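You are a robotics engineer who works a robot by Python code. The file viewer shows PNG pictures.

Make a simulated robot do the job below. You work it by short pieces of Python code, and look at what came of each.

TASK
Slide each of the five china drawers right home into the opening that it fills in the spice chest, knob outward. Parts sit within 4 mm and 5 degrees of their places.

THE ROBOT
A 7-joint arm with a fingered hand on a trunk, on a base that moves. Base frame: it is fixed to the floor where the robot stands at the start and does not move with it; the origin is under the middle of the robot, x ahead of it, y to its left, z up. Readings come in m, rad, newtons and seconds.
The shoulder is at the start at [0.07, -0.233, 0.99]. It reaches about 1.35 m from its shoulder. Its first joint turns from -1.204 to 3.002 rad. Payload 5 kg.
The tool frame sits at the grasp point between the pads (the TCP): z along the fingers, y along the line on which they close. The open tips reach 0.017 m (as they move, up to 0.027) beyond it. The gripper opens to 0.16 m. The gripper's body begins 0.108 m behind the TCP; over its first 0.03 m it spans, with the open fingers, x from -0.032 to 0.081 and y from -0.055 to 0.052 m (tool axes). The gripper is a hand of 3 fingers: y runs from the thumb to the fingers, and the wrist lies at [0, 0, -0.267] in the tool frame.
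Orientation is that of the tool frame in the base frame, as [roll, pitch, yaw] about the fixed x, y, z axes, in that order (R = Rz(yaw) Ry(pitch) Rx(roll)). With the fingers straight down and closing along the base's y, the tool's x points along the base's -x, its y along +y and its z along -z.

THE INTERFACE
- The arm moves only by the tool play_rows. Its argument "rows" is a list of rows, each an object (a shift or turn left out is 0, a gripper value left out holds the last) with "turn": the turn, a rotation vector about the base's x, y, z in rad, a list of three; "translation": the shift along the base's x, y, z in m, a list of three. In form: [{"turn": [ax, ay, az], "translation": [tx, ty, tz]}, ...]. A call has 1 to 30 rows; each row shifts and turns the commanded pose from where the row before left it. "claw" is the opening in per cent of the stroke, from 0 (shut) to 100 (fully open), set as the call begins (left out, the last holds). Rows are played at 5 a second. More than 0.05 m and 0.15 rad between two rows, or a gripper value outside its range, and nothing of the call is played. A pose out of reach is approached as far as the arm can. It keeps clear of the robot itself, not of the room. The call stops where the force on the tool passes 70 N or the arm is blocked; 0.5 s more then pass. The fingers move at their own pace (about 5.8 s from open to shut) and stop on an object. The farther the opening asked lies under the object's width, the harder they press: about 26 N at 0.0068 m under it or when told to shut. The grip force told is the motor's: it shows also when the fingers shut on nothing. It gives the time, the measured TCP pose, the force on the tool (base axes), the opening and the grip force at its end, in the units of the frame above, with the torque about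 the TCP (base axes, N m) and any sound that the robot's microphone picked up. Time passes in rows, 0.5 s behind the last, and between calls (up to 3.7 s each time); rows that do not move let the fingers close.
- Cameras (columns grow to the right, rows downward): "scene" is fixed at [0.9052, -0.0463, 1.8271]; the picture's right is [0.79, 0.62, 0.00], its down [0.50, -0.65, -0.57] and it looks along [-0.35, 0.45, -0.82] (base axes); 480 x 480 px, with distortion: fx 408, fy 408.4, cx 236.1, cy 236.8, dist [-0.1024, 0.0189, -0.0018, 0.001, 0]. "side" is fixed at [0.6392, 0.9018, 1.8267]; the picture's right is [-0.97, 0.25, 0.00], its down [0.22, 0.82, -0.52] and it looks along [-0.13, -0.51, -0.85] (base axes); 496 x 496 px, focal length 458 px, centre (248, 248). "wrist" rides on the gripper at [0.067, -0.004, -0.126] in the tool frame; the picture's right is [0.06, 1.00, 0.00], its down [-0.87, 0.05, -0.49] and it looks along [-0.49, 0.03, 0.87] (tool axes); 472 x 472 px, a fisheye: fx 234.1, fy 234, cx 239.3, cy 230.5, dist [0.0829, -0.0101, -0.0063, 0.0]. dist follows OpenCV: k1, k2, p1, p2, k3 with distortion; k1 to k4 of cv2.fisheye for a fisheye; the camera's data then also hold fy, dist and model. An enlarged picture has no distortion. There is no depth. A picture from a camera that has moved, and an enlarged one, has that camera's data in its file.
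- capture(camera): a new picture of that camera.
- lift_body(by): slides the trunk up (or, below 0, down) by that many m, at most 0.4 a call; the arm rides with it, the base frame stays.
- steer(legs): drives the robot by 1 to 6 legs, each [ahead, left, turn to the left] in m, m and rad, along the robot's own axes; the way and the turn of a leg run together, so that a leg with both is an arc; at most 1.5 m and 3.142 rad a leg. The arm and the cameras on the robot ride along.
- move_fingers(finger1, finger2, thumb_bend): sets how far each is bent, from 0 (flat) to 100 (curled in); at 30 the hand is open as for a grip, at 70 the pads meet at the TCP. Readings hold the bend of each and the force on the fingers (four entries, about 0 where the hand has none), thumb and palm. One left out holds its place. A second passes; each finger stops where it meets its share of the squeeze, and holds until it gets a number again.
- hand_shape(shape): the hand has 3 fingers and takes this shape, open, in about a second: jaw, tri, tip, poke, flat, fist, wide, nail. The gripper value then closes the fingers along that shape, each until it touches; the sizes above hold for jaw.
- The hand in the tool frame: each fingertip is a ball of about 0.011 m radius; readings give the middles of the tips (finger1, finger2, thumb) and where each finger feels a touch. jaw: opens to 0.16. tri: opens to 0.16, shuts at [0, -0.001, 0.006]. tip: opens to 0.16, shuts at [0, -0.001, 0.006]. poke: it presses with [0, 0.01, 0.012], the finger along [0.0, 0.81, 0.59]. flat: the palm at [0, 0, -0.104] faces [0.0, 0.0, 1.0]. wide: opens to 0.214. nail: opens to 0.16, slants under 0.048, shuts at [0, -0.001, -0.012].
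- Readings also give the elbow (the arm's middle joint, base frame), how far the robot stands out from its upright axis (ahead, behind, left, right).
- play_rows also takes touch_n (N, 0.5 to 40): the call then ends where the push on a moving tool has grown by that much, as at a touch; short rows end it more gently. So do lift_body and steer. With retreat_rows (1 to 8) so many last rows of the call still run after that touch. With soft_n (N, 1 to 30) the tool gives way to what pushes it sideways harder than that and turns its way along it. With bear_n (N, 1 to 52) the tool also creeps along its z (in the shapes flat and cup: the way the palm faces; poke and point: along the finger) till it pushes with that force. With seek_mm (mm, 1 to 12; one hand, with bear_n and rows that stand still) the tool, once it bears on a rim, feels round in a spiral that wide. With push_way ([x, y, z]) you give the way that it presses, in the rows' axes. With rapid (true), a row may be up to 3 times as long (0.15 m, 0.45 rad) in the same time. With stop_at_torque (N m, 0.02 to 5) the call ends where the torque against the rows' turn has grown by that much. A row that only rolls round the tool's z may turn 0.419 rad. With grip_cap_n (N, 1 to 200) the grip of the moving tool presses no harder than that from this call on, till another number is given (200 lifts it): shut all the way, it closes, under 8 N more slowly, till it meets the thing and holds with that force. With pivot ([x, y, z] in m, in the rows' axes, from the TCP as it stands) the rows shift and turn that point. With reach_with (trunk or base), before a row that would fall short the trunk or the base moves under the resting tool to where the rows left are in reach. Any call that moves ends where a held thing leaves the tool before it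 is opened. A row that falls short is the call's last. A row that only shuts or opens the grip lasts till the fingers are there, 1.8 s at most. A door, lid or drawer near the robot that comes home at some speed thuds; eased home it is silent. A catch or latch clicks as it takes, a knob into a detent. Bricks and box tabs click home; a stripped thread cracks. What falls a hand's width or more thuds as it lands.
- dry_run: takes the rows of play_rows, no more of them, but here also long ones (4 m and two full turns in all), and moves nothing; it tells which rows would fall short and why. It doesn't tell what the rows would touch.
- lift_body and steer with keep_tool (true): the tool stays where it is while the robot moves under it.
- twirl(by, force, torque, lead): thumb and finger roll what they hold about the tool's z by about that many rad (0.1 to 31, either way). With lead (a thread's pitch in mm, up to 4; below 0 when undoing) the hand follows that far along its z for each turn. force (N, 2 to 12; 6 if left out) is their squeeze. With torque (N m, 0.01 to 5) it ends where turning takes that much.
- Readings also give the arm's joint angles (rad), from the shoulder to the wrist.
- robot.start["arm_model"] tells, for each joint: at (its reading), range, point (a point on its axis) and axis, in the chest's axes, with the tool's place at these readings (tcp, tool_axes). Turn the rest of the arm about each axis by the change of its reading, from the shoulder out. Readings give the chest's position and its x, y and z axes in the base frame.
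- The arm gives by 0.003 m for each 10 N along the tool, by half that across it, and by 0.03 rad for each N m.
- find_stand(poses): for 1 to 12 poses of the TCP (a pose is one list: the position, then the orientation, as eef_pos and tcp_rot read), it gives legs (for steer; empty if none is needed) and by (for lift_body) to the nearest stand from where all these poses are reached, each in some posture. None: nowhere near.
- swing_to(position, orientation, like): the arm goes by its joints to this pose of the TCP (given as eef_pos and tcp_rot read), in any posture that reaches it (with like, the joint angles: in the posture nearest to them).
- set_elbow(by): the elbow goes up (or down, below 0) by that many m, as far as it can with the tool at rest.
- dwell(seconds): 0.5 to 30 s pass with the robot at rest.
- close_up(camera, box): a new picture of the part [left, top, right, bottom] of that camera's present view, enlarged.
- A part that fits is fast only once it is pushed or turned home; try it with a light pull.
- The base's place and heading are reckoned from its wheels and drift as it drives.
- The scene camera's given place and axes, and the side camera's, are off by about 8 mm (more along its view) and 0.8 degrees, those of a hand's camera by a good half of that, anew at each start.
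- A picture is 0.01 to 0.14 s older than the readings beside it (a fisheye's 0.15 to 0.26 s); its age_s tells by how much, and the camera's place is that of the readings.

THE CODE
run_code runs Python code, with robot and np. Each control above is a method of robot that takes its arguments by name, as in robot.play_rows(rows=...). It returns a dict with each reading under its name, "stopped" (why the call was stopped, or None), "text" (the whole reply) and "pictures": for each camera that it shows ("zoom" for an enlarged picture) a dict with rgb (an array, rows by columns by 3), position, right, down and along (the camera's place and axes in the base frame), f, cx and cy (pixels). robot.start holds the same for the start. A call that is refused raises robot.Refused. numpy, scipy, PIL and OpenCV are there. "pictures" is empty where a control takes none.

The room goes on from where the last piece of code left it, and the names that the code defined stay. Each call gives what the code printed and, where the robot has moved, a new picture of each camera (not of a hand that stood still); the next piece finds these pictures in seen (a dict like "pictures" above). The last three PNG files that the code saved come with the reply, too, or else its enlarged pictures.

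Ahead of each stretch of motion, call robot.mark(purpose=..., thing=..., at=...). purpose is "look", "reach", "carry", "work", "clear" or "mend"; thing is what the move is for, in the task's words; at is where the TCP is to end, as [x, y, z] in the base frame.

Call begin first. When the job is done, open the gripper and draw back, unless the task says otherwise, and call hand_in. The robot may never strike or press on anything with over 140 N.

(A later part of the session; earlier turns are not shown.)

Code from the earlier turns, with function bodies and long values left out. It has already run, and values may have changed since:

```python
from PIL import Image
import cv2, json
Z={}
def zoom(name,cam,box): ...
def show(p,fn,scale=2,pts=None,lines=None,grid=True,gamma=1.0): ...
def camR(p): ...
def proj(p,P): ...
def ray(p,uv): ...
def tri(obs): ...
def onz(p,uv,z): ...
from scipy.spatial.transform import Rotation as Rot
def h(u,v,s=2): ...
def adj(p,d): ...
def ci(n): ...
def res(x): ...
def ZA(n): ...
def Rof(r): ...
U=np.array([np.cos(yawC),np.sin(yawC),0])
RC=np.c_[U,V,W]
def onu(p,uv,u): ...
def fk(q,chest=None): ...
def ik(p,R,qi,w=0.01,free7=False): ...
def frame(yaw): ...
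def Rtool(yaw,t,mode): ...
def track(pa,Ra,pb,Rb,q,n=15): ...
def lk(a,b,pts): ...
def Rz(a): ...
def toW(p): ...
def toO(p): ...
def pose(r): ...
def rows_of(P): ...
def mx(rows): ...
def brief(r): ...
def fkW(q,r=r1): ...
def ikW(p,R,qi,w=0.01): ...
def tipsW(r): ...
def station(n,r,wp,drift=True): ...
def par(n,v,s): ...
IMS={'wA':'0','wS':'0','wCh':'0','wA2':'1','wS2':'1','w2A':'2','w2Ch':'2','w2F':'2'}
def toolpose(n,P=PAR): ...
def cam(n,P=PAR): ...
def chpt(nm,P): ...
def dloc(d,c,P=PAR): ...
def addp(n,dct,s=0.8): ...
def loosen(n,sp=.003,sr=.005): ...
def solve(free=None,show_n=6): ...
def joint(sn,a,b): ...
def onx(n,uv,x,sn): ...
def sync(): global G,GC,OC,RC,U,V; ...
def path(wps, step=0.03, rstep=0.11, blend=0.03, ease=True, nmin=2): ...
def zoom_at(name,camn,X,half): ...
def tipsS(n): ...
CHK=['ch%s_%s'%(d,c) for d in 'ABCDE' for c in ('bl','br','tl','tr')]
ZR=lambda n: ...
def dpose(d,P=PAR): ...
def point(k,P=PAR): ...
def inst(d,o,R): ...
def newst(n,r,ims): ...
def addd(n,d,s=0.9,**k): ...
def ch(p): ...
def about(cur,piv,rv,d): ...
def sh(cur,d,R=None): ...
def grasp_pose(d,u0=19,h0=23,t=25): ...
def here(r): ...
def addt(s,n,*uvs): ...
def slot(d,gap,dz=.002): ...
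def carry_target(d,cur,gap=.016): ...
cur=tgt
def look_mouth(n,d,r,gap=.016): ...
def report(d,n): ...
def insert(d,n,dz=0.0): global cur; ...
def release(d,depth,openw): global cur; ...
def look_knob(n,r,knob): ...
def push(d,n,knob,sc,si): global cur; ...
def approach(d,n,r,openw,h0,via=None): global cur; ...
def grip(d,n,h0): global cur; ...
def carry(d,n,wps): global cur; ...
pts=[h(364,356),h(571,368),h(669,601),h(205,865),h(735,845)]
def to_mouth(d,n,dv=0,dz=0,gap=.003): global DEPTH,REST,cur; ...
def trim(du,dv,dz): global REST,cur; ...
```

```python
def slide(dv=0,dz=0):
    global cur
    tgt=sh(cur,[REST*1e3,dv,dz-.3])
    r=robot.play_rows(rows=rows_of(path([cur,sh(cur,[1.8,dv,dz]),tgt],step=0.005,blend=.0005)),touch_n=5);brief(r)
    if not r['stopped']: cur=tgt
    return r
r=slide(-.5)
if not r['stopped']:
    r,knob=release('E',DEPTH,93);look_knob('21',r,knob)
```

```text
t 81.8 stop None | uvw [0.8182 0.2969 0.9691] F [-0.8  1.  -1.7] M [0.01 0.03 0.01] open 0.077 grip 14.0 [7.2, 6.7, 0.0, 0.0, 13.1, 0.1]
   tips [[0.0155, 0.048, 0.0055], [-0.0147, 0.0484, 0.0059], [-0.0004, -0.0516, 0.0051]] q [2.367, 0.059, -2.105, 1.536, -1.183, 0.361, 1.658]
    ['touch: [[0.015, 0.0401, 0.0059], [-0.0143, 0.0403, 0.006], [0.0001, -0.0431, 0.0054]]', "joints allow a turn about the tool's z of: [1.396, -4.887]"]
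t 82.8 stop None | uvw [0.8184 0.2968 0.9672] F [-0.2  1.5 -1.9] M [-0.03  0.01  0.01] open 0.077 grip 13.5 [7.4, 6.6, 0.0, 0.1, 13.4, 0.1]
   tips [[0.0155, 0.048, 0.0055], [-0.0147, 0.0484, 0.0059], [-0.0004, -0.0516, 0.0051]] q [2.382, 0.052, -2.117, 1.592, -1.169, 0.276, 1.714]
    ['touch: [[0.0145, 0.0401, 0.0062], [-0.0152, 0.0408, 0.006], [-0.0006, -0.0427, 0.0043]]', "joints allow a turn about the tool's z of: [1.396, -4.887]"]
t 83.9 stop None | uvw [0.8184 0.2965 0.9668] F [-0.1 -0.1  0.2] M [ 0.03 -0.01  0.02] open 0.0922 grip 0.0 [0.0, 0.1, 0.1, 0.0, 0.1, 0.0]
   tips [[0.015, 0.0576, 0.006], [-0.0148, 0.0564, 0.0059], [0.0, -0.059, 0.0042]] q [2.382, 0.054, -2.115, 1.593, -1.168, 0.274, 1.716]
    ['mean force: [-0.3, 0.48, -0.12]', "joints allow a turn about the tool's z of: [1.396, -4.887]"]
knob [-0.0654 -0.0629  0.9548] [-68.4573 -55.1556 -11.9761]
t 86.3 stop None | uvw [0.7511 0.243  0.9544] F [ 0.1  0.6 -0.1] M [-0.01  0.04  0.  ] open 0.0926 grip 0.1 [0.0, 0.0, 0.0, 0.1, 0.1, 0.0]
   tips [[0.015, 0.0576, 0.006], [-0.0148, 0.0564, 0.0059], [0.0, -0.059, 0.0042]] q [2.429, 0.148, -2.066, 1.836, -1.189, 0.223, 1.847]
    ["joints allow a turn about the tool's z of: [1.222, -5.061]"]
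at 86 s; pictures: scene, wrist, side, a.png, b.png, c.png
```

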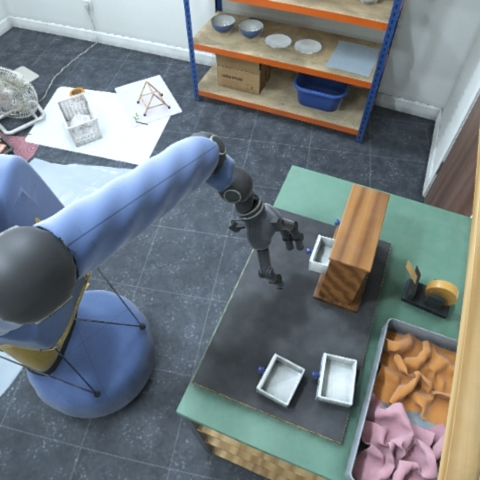

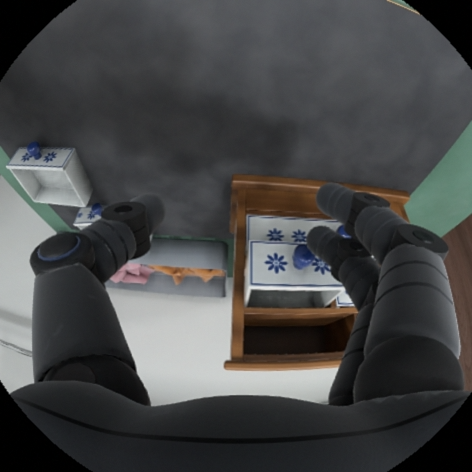

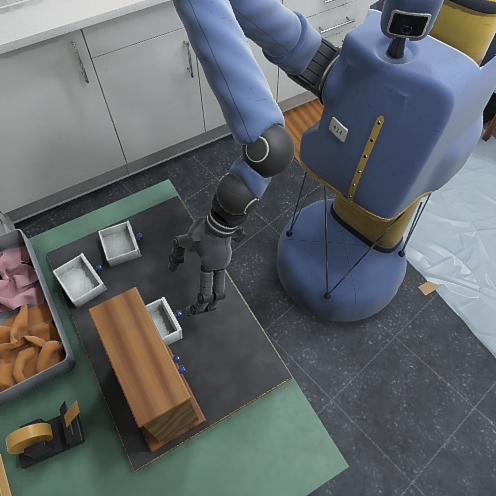

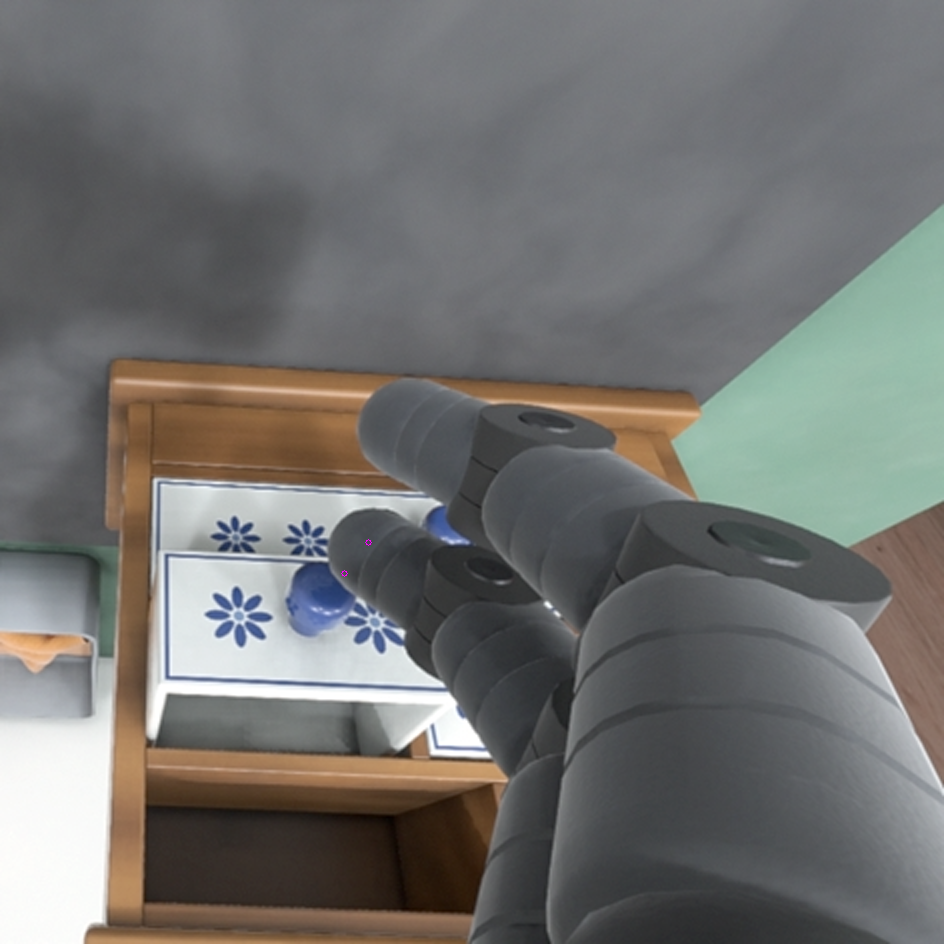

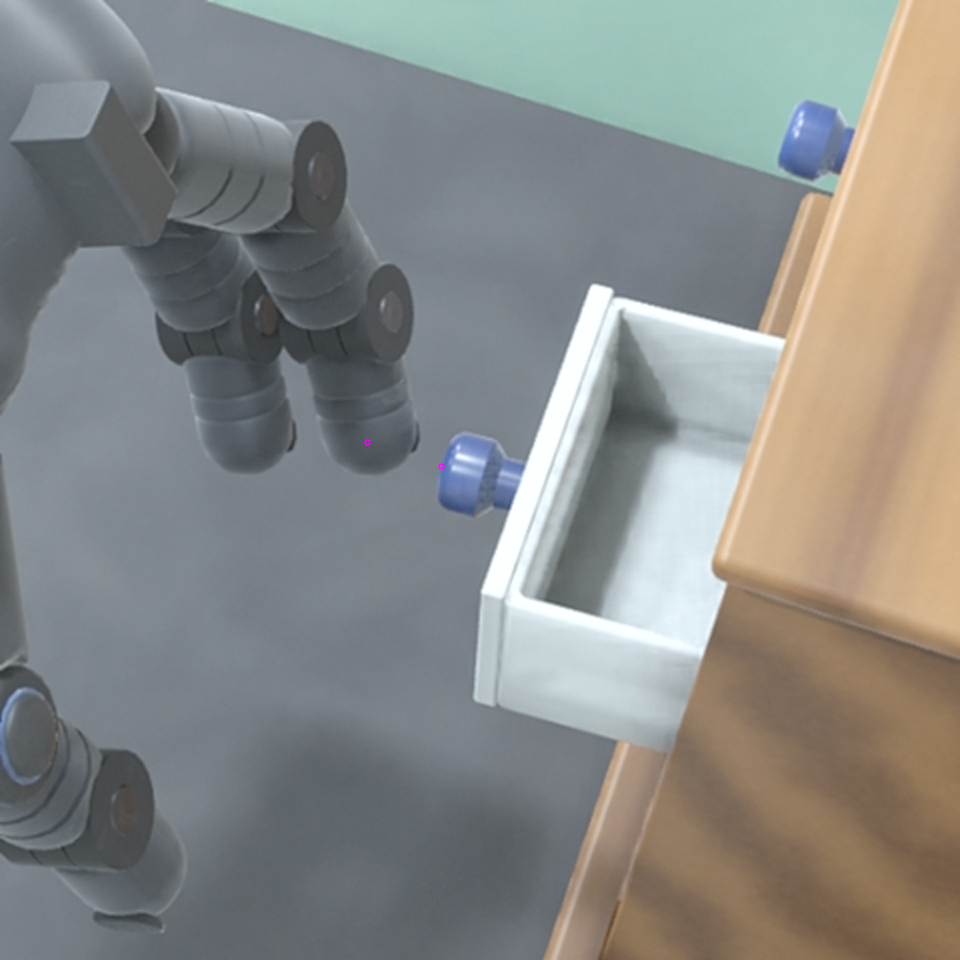

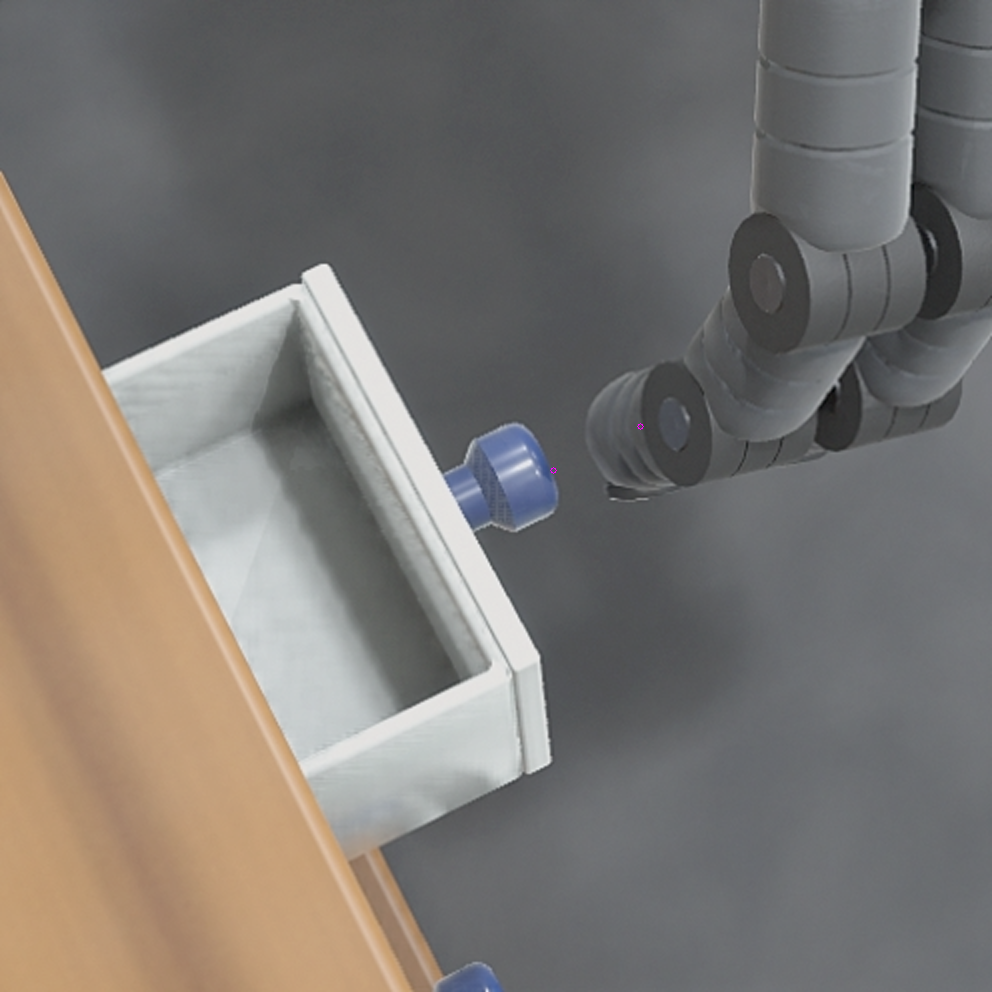

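```python
r=push('E','21',knob+.0007*U,(369,427),(643,429))
```

```text
finger to knob [17.3698 -1.9378 -2.6516] [np.float64(0.0002658510800160429), np.float64(0.00026585108001624846)]
t 89.1 stop None | uvw [0.7972 0.2391 0.9579] F [-0.   0.3 -0.3] M [-0.03  0.01  0.08] open 0.0939 grip 0.1 [0.1, 0.6, 0.0, 0.1, 0.0, 0.0]
   tips [[0.015, 0.0576, 0.006], [-0.0158, 0.0564, 0.0063], [0.0, -0.059, 0.0042]] q [2.409, 0.152, -2.107, 1.747, -1.171, 0.229, 1.756]
    ['touch: [-, [-0.0239, 0.0571, 0.0115], -]', "joints allow a turn about the tool's z of: [1.222, -4.887]"]
t 91.1 stop stopped in row 8: the force on the tool changed by as much as was asked; the commanded pose now lies on the row's line, as far along as the tool got | uvw [0.8042 0.2397 0.9583] F [-2.4 -0.2  1. ] M [ 0.06 -0.04  0.09] open 0.0936 grip 0.2 [0.0, 2.0, 0.1, 0.0, 0.0, 0.0]
   tips [[0.015, 0.0576, 0.006], [-0.0158, 0.0564, 0.0063], [0.0, -0.059, 0.0042]] q [2.403, 0.155, -2.108, 1.735, -1.168, 0.225, 1.74]
    ['touch: [-, [-0.023, 0.0567, 0.0113], -]', "joints allow a turn about the tool's z of: [1.222, -4.887]", "stopped in row 8: the force on the tool changed by as much as was asked; the commanded pose now lies on the row's line, as far along as the tool got"]
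at 91 s; pictures: scene, wrist, side, a.png, b.png
```

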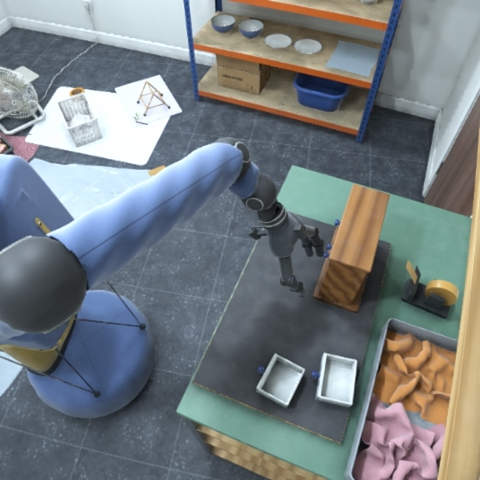

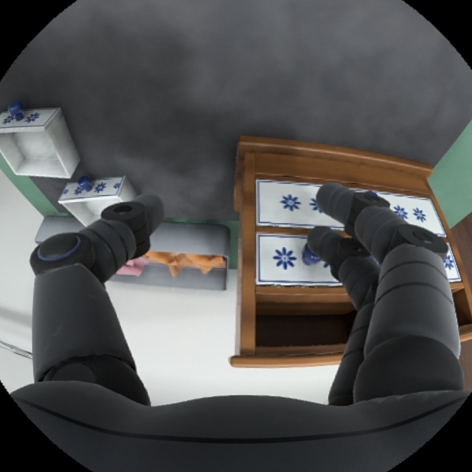

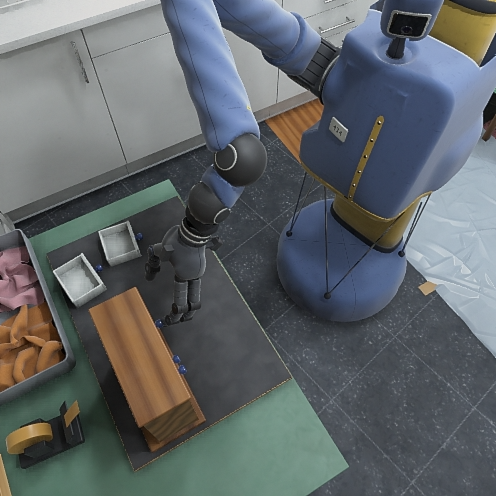

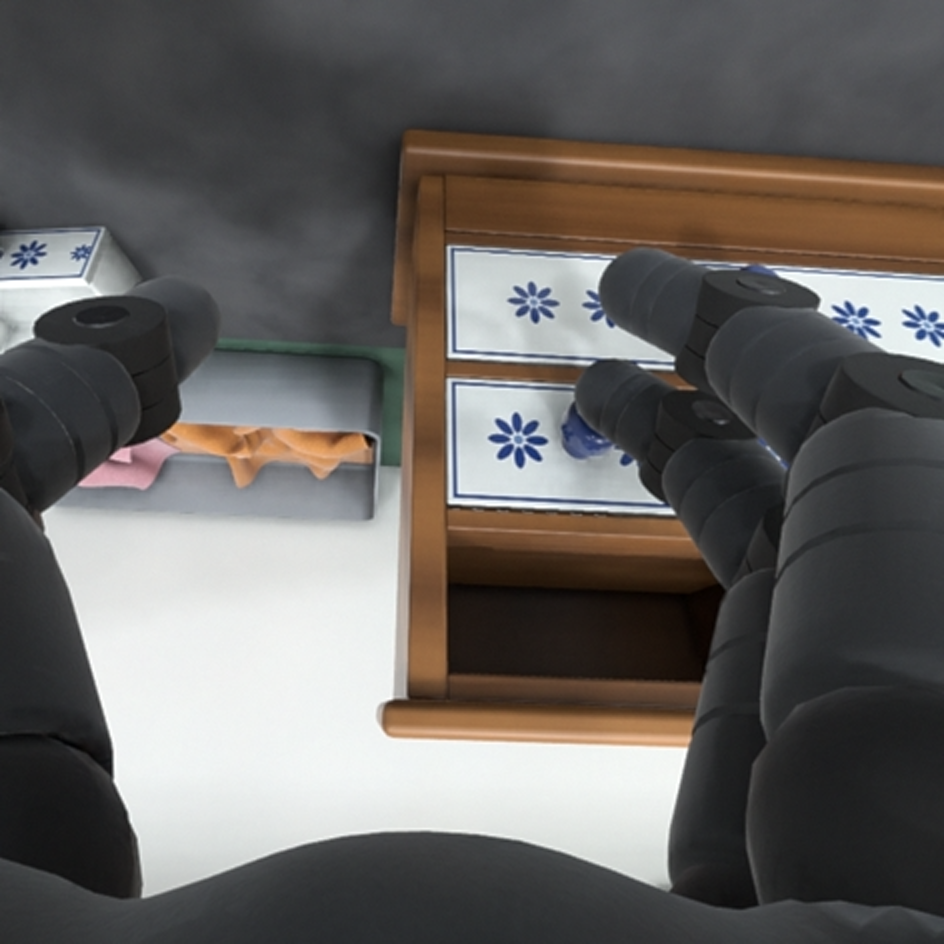

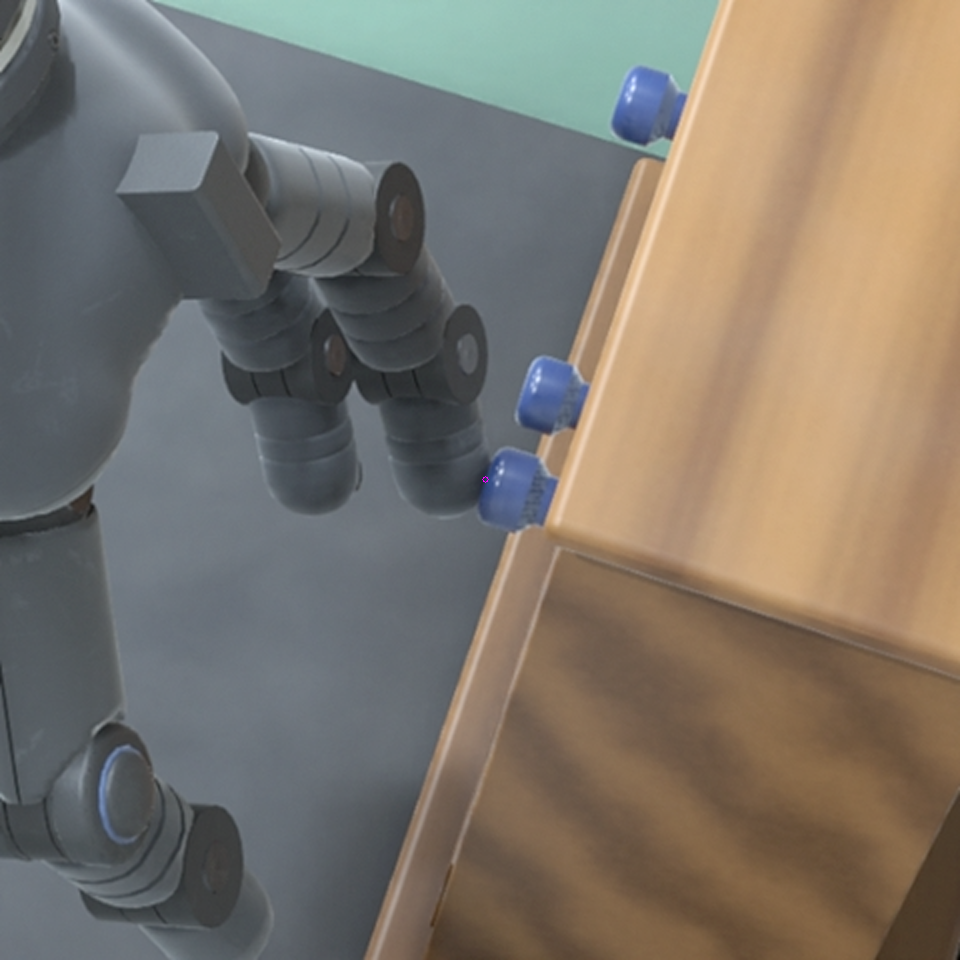

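```python
r=approach('C','22',r,113,20.5,via=[[-10,40,25]])
```

```text
(12, np.float64(0.02632858686041296), np.float64(0.02119066294851445))
t 93.8 stop None | uvw [ 0.7848 -0.0019  0.9046] F [-0.3 -0.3  0.8] M [-0.03  0.01 -0.01] open 0.1123 grip 0.1 [0.0, 0.0, 0.0, 0.1, 0.0, 0.0]
   tips [[0.015, 0.0675, 0.0059], [-0.0147, 0.0673, 0.0069], [-0.0001, -0.0675, 0.0052]] q [2.461, 0.522, -2.222, 2.049, -1.199, 0.169, 1.751]
    ["joints allow a turn about the tool's z of: [1.222, -4.712]"]
at 94 s; pictures: scene, wrist, side, a.png, b.png, c.png
```

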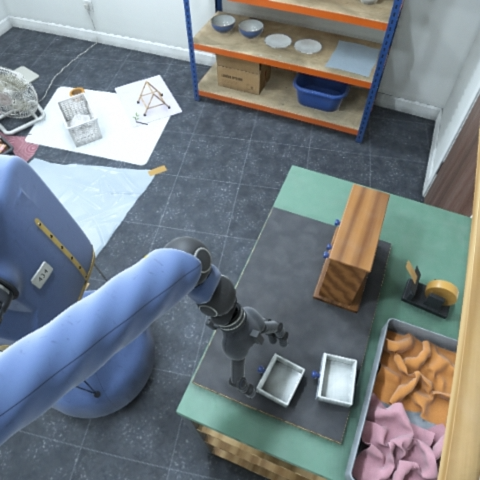

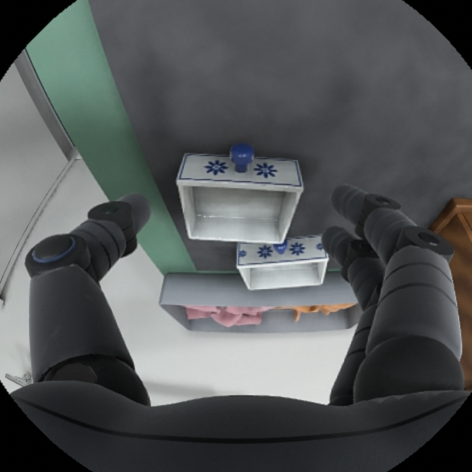

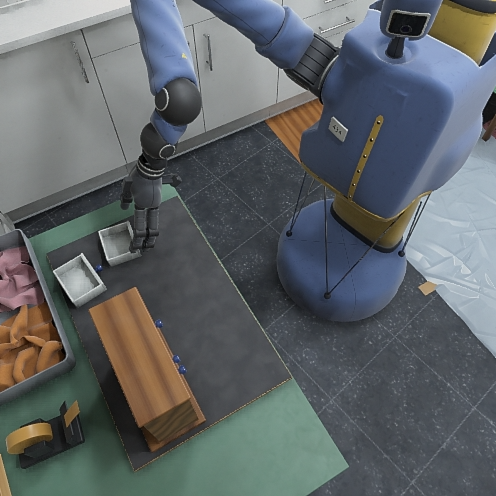

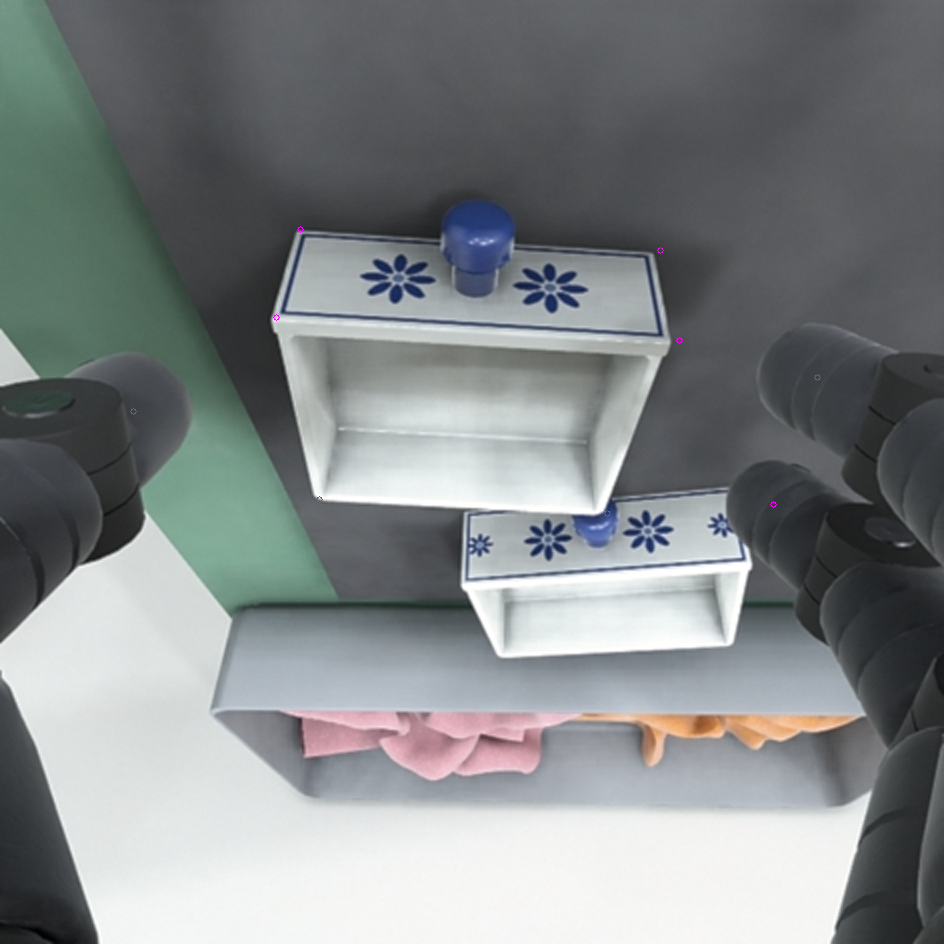

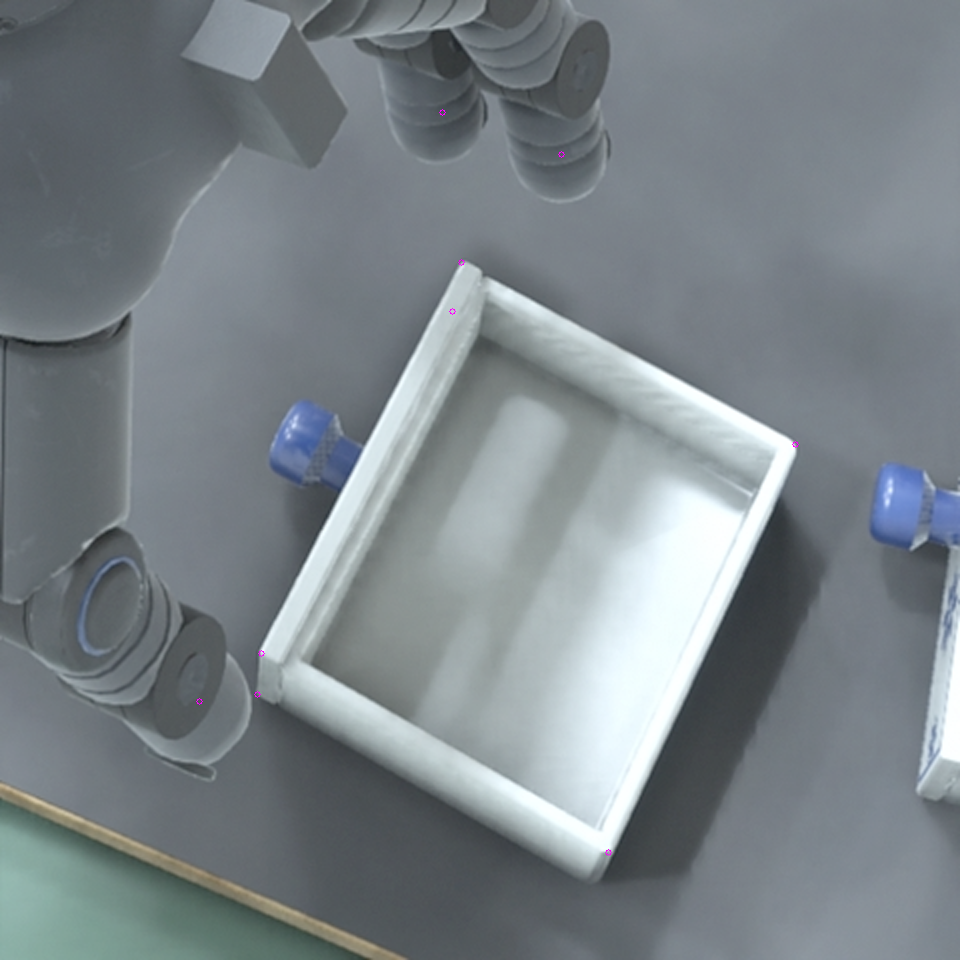

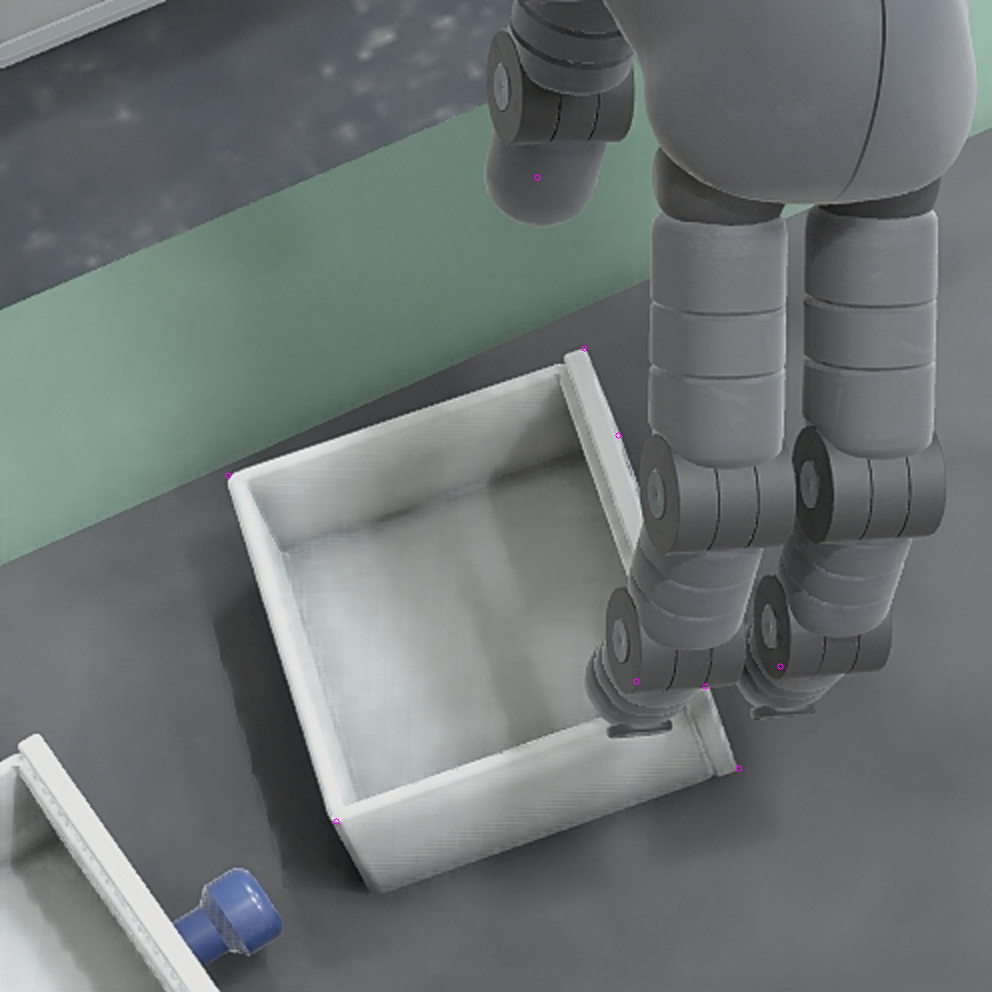

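```python
par('flC',[-.019,.019],.003)
addd('w22','C',FR=(272,320),FL=(672,341),FRb=(297,230),FLb=(655,251),BR=(315,499),BL=(604,514));addd('w22','C',.5,f0=(398,278),f1=(550,288))
addd('w22','D',FR=(461,584),FL=(752,563),FRb=(463,511),BR=(498,658),BL=(733,645))
addt('22','sc22',(436,115),(557,154),(194,708));addt('22','si22',(788,661),(637,674),(542,169))
r=grip('C','22',20.5)
ff=r['finger forces']
if min(ff[0],ff[1])>4 and ff[4]>9:
    r=carry('C','23',lambda c,t:[sh(c,[-8,0,50]),sh(c,[-70,100,145]),sh(t,[-25,-40,0])])
```

```text
rms 0.84 [(('chD_tr', 'w20'), -3.7), (('B@16_FL', 'w16'), 3.5)]
[ 0.0001 -0.     -0.0006  0.0061  0.0032  0.0044] [-0.0198  0.0181]
[ 0.0213 -0.0013 -0.0458] [-0.002  -0.0037  0.0023]
t 95.4 stop None | uvw [ 0.8063 -0.0046  0.8595] F [0.  0.5 0.5] M [0.05 0.01 0.01] open 0.1123 grip 0.0 [0.1, 0.0, 0.0, 0.0, 0.1, 0.1]
   tips [[0.015, 0.0675, 0.0059], [-0.0147, 0.0673, 0.0069], [-0.0001, -0.0675, 0.0052]] q [2.395, 0.518, -2.253, 2.03, -1.164, 0.099, 1.744]
    ["joints allow a turn about the tool's z of: [1.222, -4.712]"]
t 97.4 stop None | uvw [ 0.8061 -0.0045  0.8597] F [ 0.4 -0.5 -0.3] M [-0.03  0.03 -0.04] open 0.0903 grip 13.8 [6.1, 5.7, 0.1, 0.0, 11.8, 0.0]
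   tips [[0.0153, 0.0546, 0.0067], [-0.0149, 0.0546, 0.0065], [0.0, -0.0575, 0.0048]] q [2.395, 0.518, -2.253, 2.03, -1.164, 0.099, 1.744]
    ['mean force: [-0.05, 0.3, 0.01]', 'touch: [[0.0142, 0.0466, 0.0067], [-0.0147, 0.0463, 0.0076], [-0.0001, -0.0471, 0.0054]]', "joints allow a turn about the tool's z of: [1.222, -4.712]"]
(22, np.float64(0.025984898922188606), np.float64(0.010485636861369175))
t 102.3 stop None | uvw [0.7708 0.417  1.0195] F [ 0.7 -0.2 -2.3] M [0.03 0.06 0.01] open 0.0895 grip 13.7 [7.0, 6.6, 0.0, 0.0, 13.5, 0.0]
   tips [[0.015, 0.0542, 0.0061], [-0.0149, 0.0546, 0.0065], [0.0, -0.0575, 0.0048]] q [2.402, -0.171, -2.086, 1.288, -1.248, 0.527, 1.644]
    ['touch: [[0.0154, 0.046, 0.006], [-0.0155, 0.047, 0.0066], [-0.0001, -0.048, 0.0048]]', "joints allow a turn about the tool's z of: [1.396, -1.571]"]
at 102 s; pictures: scene, wrist, side, a.png, b.png, c.png
```

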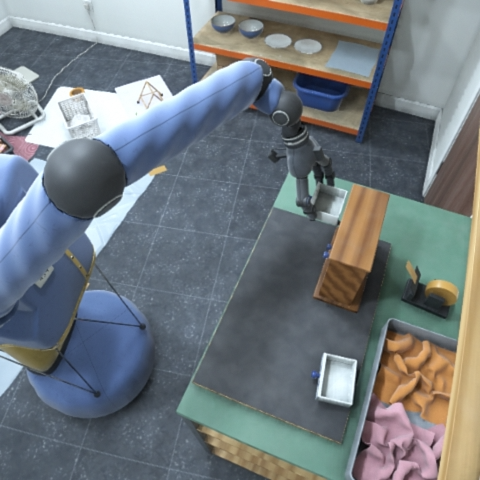

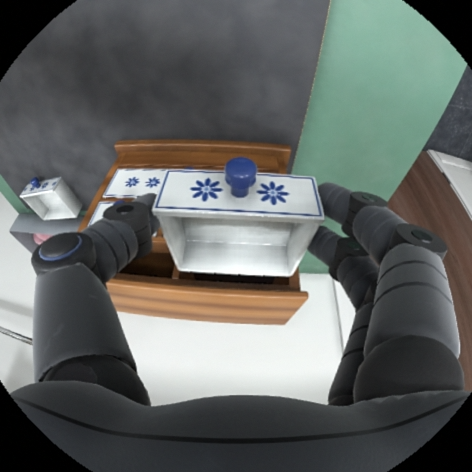

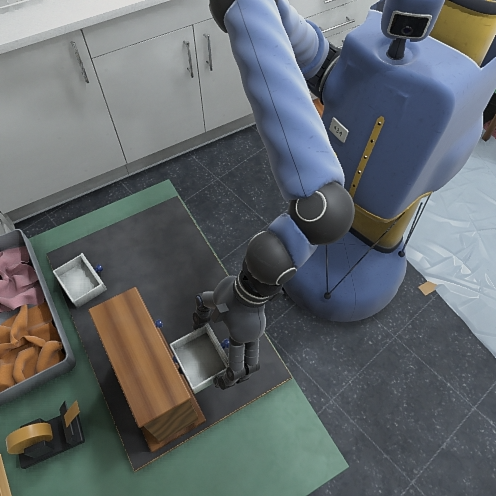

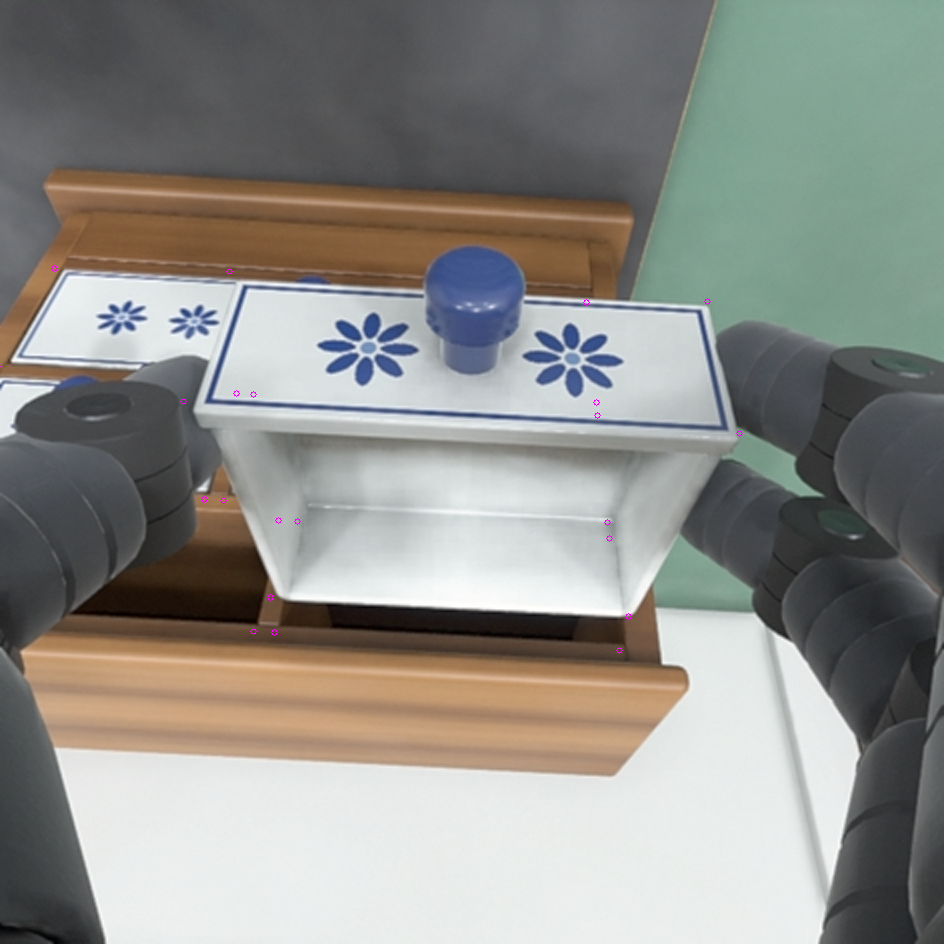

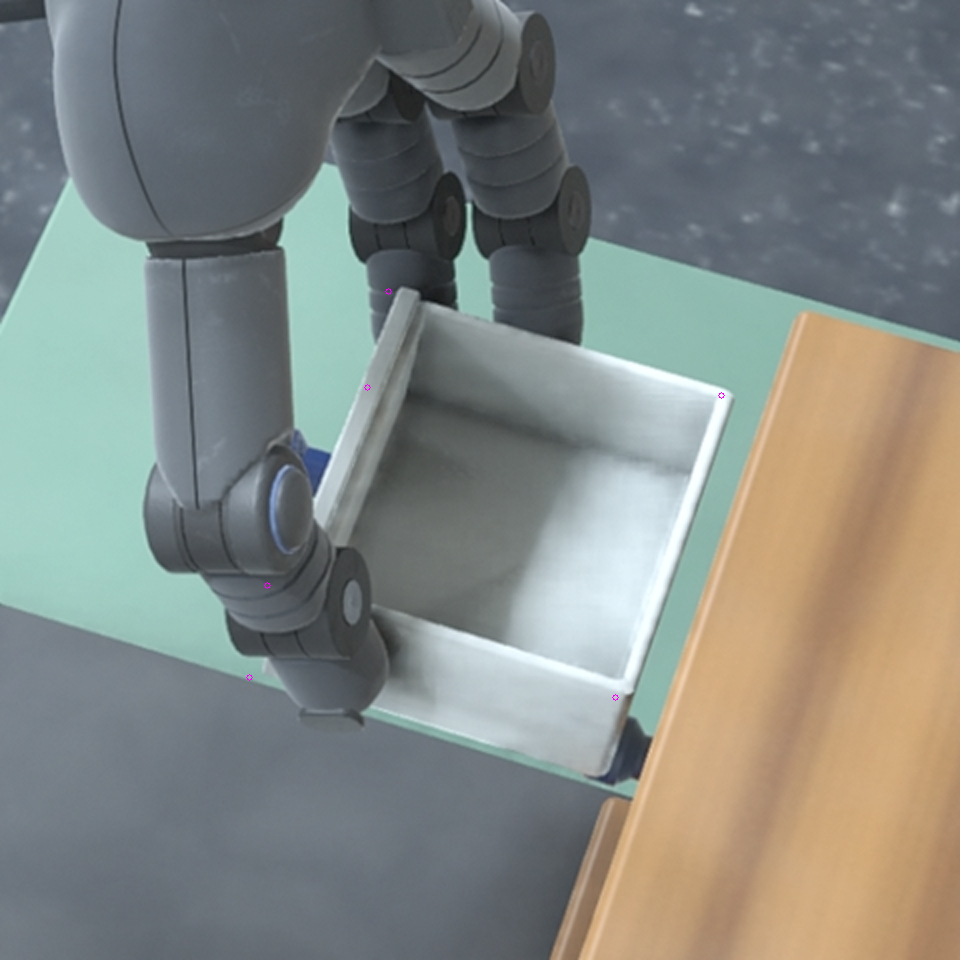

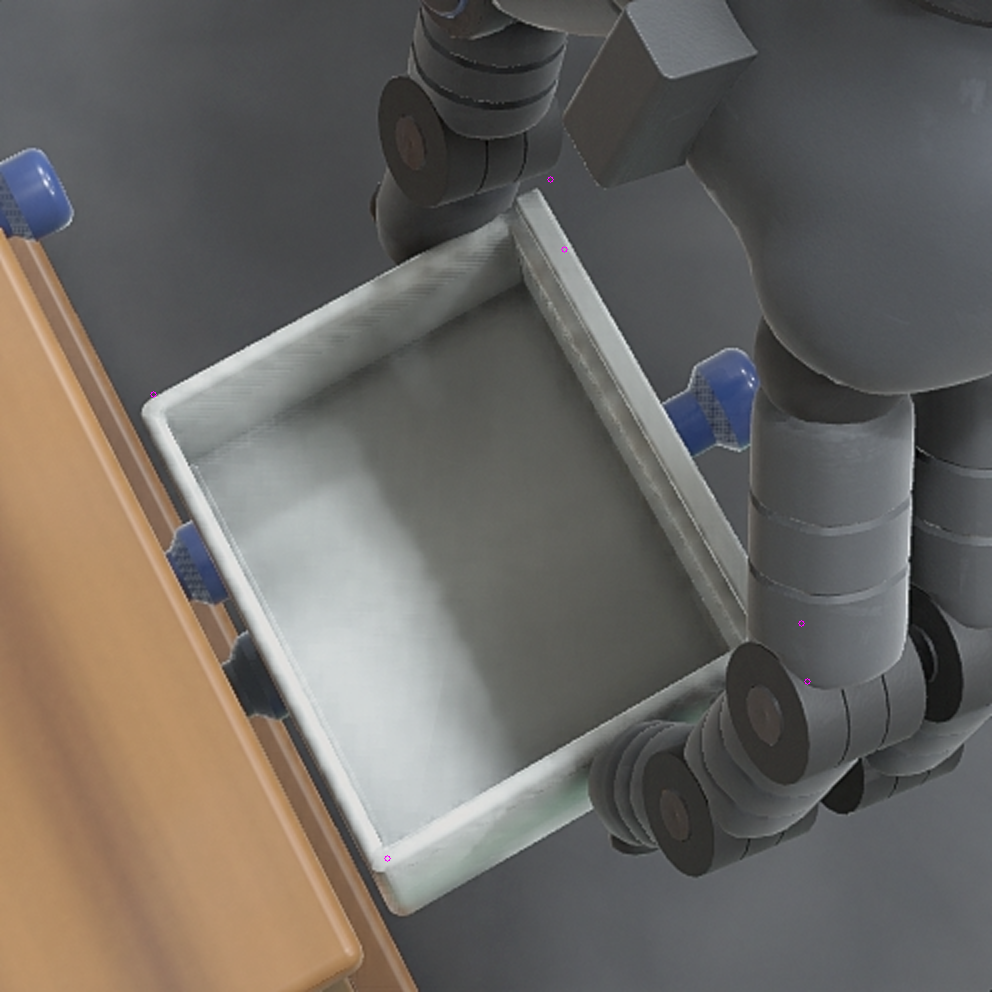

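```python
addd('w23','C@23',FR=(194,409),FL=(739,439),FRb=(235,281),FLb=(709,305),BR=(279,599),BL=(634,617));addd('w23','C@23',.5,f0=(368,348),f1=(572,358))
addp('w23',dict(chD_tl=(258,625),chC_tr=(279,626),chC_tl=(624,644),chE_tl=(211,494),chB_tr=(229,495),chA_br=(62,268)))
addd('sc23','C@23',1.3,FL=(400,285),BL=(735,393),BR=(629,696));addd('si23','C@23',1.3,FR=(538,187),BR=(140,406),BL=(373,869))
report('C','23')
```

```text
rms 0.83 [(('chD_tr', 'w20'), -3.7), (('B@16_FL', 'w16'), 3.5), (('3', 1, 'si3'), -3.4)]
S [ 0.0027 -0.0005 -0.0002 -0.005   0.0048 -0.008 ] rpy [-0.0058  0.0099 -0.0008]
chC_bl [-0.      0.105   0.9903]
chC_tr [-0.      0.0091  1.0267]
C@23_BL [-0.0132  0.1049  1.0243]
C@23_BR [-0.0133  0.011   1.0248]
C@23_BLb [-0.0135  0.1047  0.993 ]
C@23_BRb [-0.0136  0.0108  0.9936]
C@23_FLb [-0.093   0.105   0.9938]
C@23_FRb [-0.093   0.0107  0.9944]
tips [[-0.0874  0.1125  1.0065]
 [-0.06    0.1127  1.0187]
 [-0.0759  0.0008  1.0157]]
res [('C@23_FL', 'w23', [1.9, -0.8]), ('C@23_FRb', 'w23', [1.7, -0.6])]
at 102 s; pictures: none, as the robot has not moved
```

```python
r=to_mouth('C','23',dv=0,dz=-.0003);REST-=.0015;DEPTH-=.0015
```

```text
corr [ 0.0134 -0.0008 -0.0004] [ 0.0047 -0.0079  0.0006] rest 0.03656826569436162 depth 0.03356826569436162
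t 103.4 stop None | uvw [0.7811 0.4163 1.0183] F [ 0.7 -0.5 -2.3] M [0.   0.01 0.03] open 0.0895 grip 13.4 [6.9, 6.6, 0.0, 0.0, 13.4, 0.0]
   tips [[0.015, 0.0542, 0.0061], [-0.0149, 0.0546, 0.0065], [0.0, -0.0575, 0.0048]] q [2.395, -0.166, -2.091, 1.283, -1.239, 0.51, 1.642]
    ['touch: [[0.0144, 0.0459, 0.006], [-0.0149, 0.0471, 0.0062], [0.0005, -0.0483, 0.0048]]', "joints allow a turn about the tool's z of: [1.396, -1.571]"]
at 103 s; pictures: scene, wrist, side, a.png
```

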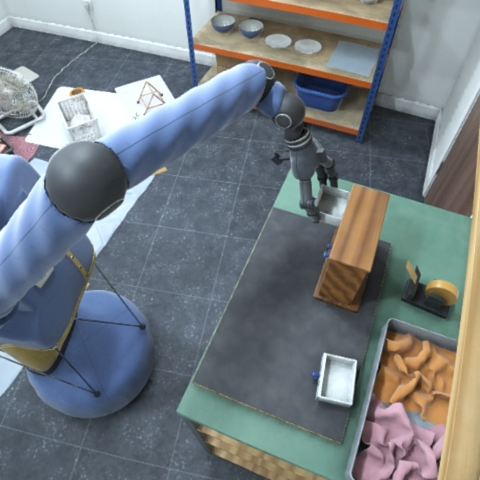

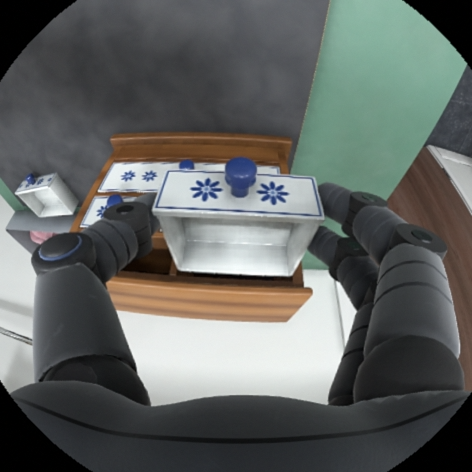

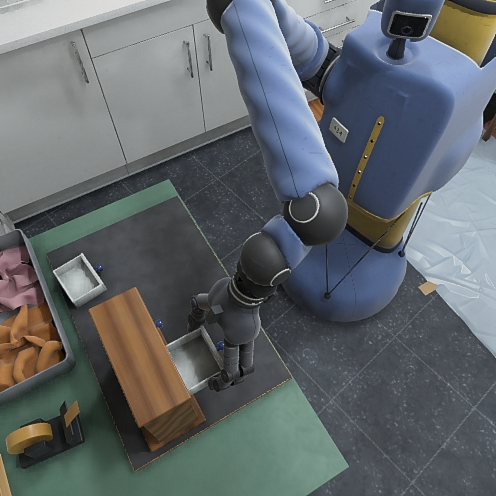

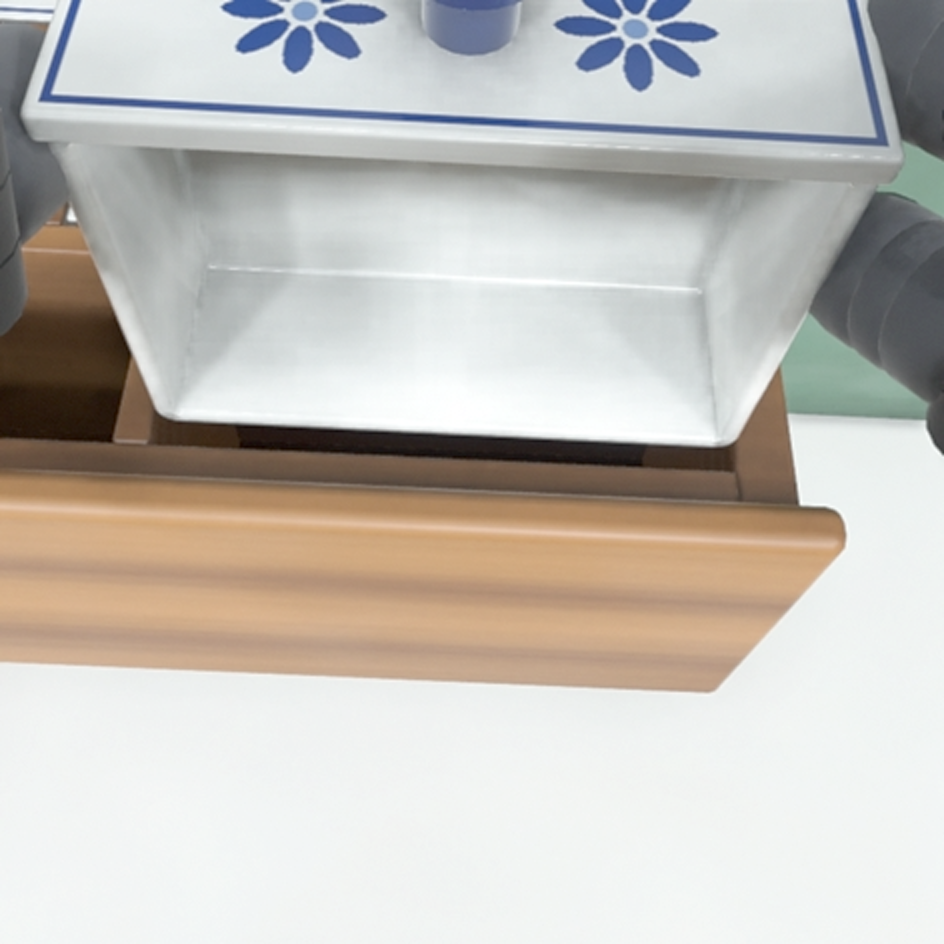

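```python
r=slide(-.6,.3)
if not r['stopped']:
    r,knob=release('C',DEPTH,106);look_knob('24',r,knob)
```

```text
t 105.6 stop None | uvw [0.8159 0.4166 1.0167] F [-0.8  0.7 -2.4] M [ 0.02  0.01 -0.03] open 0.0895 grip 14.3 [7.0, 6.7, 0.1, 0.1, 13.3, 0.0]
   tips [[0.015, 0.0542, 0.0061], [-0.0149, 0.0546, 0.0065], [0.0, -0.0575, 0.0048]] q [2.365, -0.178, -2.126, 1.201, -1.237, 0.52, 1.578]
    ['touch: [[0.0155, 0.0453, 0.0053], [-0.0155, 0.0473, 0.0057], [0.0003, -0.0479, 0.0049]]', "joints allow a turn about the tool's z of: [1.396, -1.396]"]
t 106.5 stop None | uvw [0.8137 0.4162 1.0145] F [-0.4  0.4 -0.2] M [-0.06 -0.03  0.01] open 0.0894 grip 14.2 [7.1, 6.9, 0.0, 0.0, 13.5, 0.0]
   tips [[0.015, 0.0542, 0.0061], [-0.0149, 0.0546, 0.0065], [0.0, -0.0575, 0.0048]] q [2.384, -0.171, -2.128, 1.278, -1.204, 0.431, 1.649]
    ['touch: [[0.0148, 0.0457, 0.0064], [-0.0152, 0.0469, 0.0063], [0.0001, -0.0475, 0.0046]]', "joints allow a turn about the tool's z of: [1.396, -1.396]"]
t 107.9 stop None | uvw [0.8142 0.416  1.0141] F [-0.8  0.   0.7] M [-0.02  0.01  0.03] open 0.1036 grip 0.2 [0.1, 0.1, 0.0, 0.1, 0.0, 0.0]
   tips [[0.0149, 0.0631, 0.0061], [-0.0148, 0.0636, 0.0061], [0.0, -0.0647, 0.0051]] q [2.384, -0.175, -2.129, 1.274, -1.206, 0.433, 1.644]
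    ['mean force: [-0.37, 0.18, -0.24]', "joints allow a turn about the tool's z of: [1.396, -1.396]"]
knob [-0.0667  0.057   1.0001] [-68.1117 -63.1897 -15.3492]
t 110.2 stop None | uvw [0.7477 0.3526 0.9995] F [ 1.2  0.1 -0.2] M [ 0.02 -0.01 -0.02] open 0.1036 grip 0.0 [0.0, 0.1, 0.0, 0.0, 0.0, 0.0]
   tips [[0.0149, 0.0631, 0.0061], [-0.0148, 0.0636, 0.0061], [0.0, -0.0647, 0.0051]] q [2.442, -0.044, -2.049, 1.583, -1.213, 0.349, 1.805]
    ["joints allow a turn about the tool's z of: [1.222, -3.142]"]
at 110 s; pictures: scene, wrist, side, a.png, b.png, c.png
```

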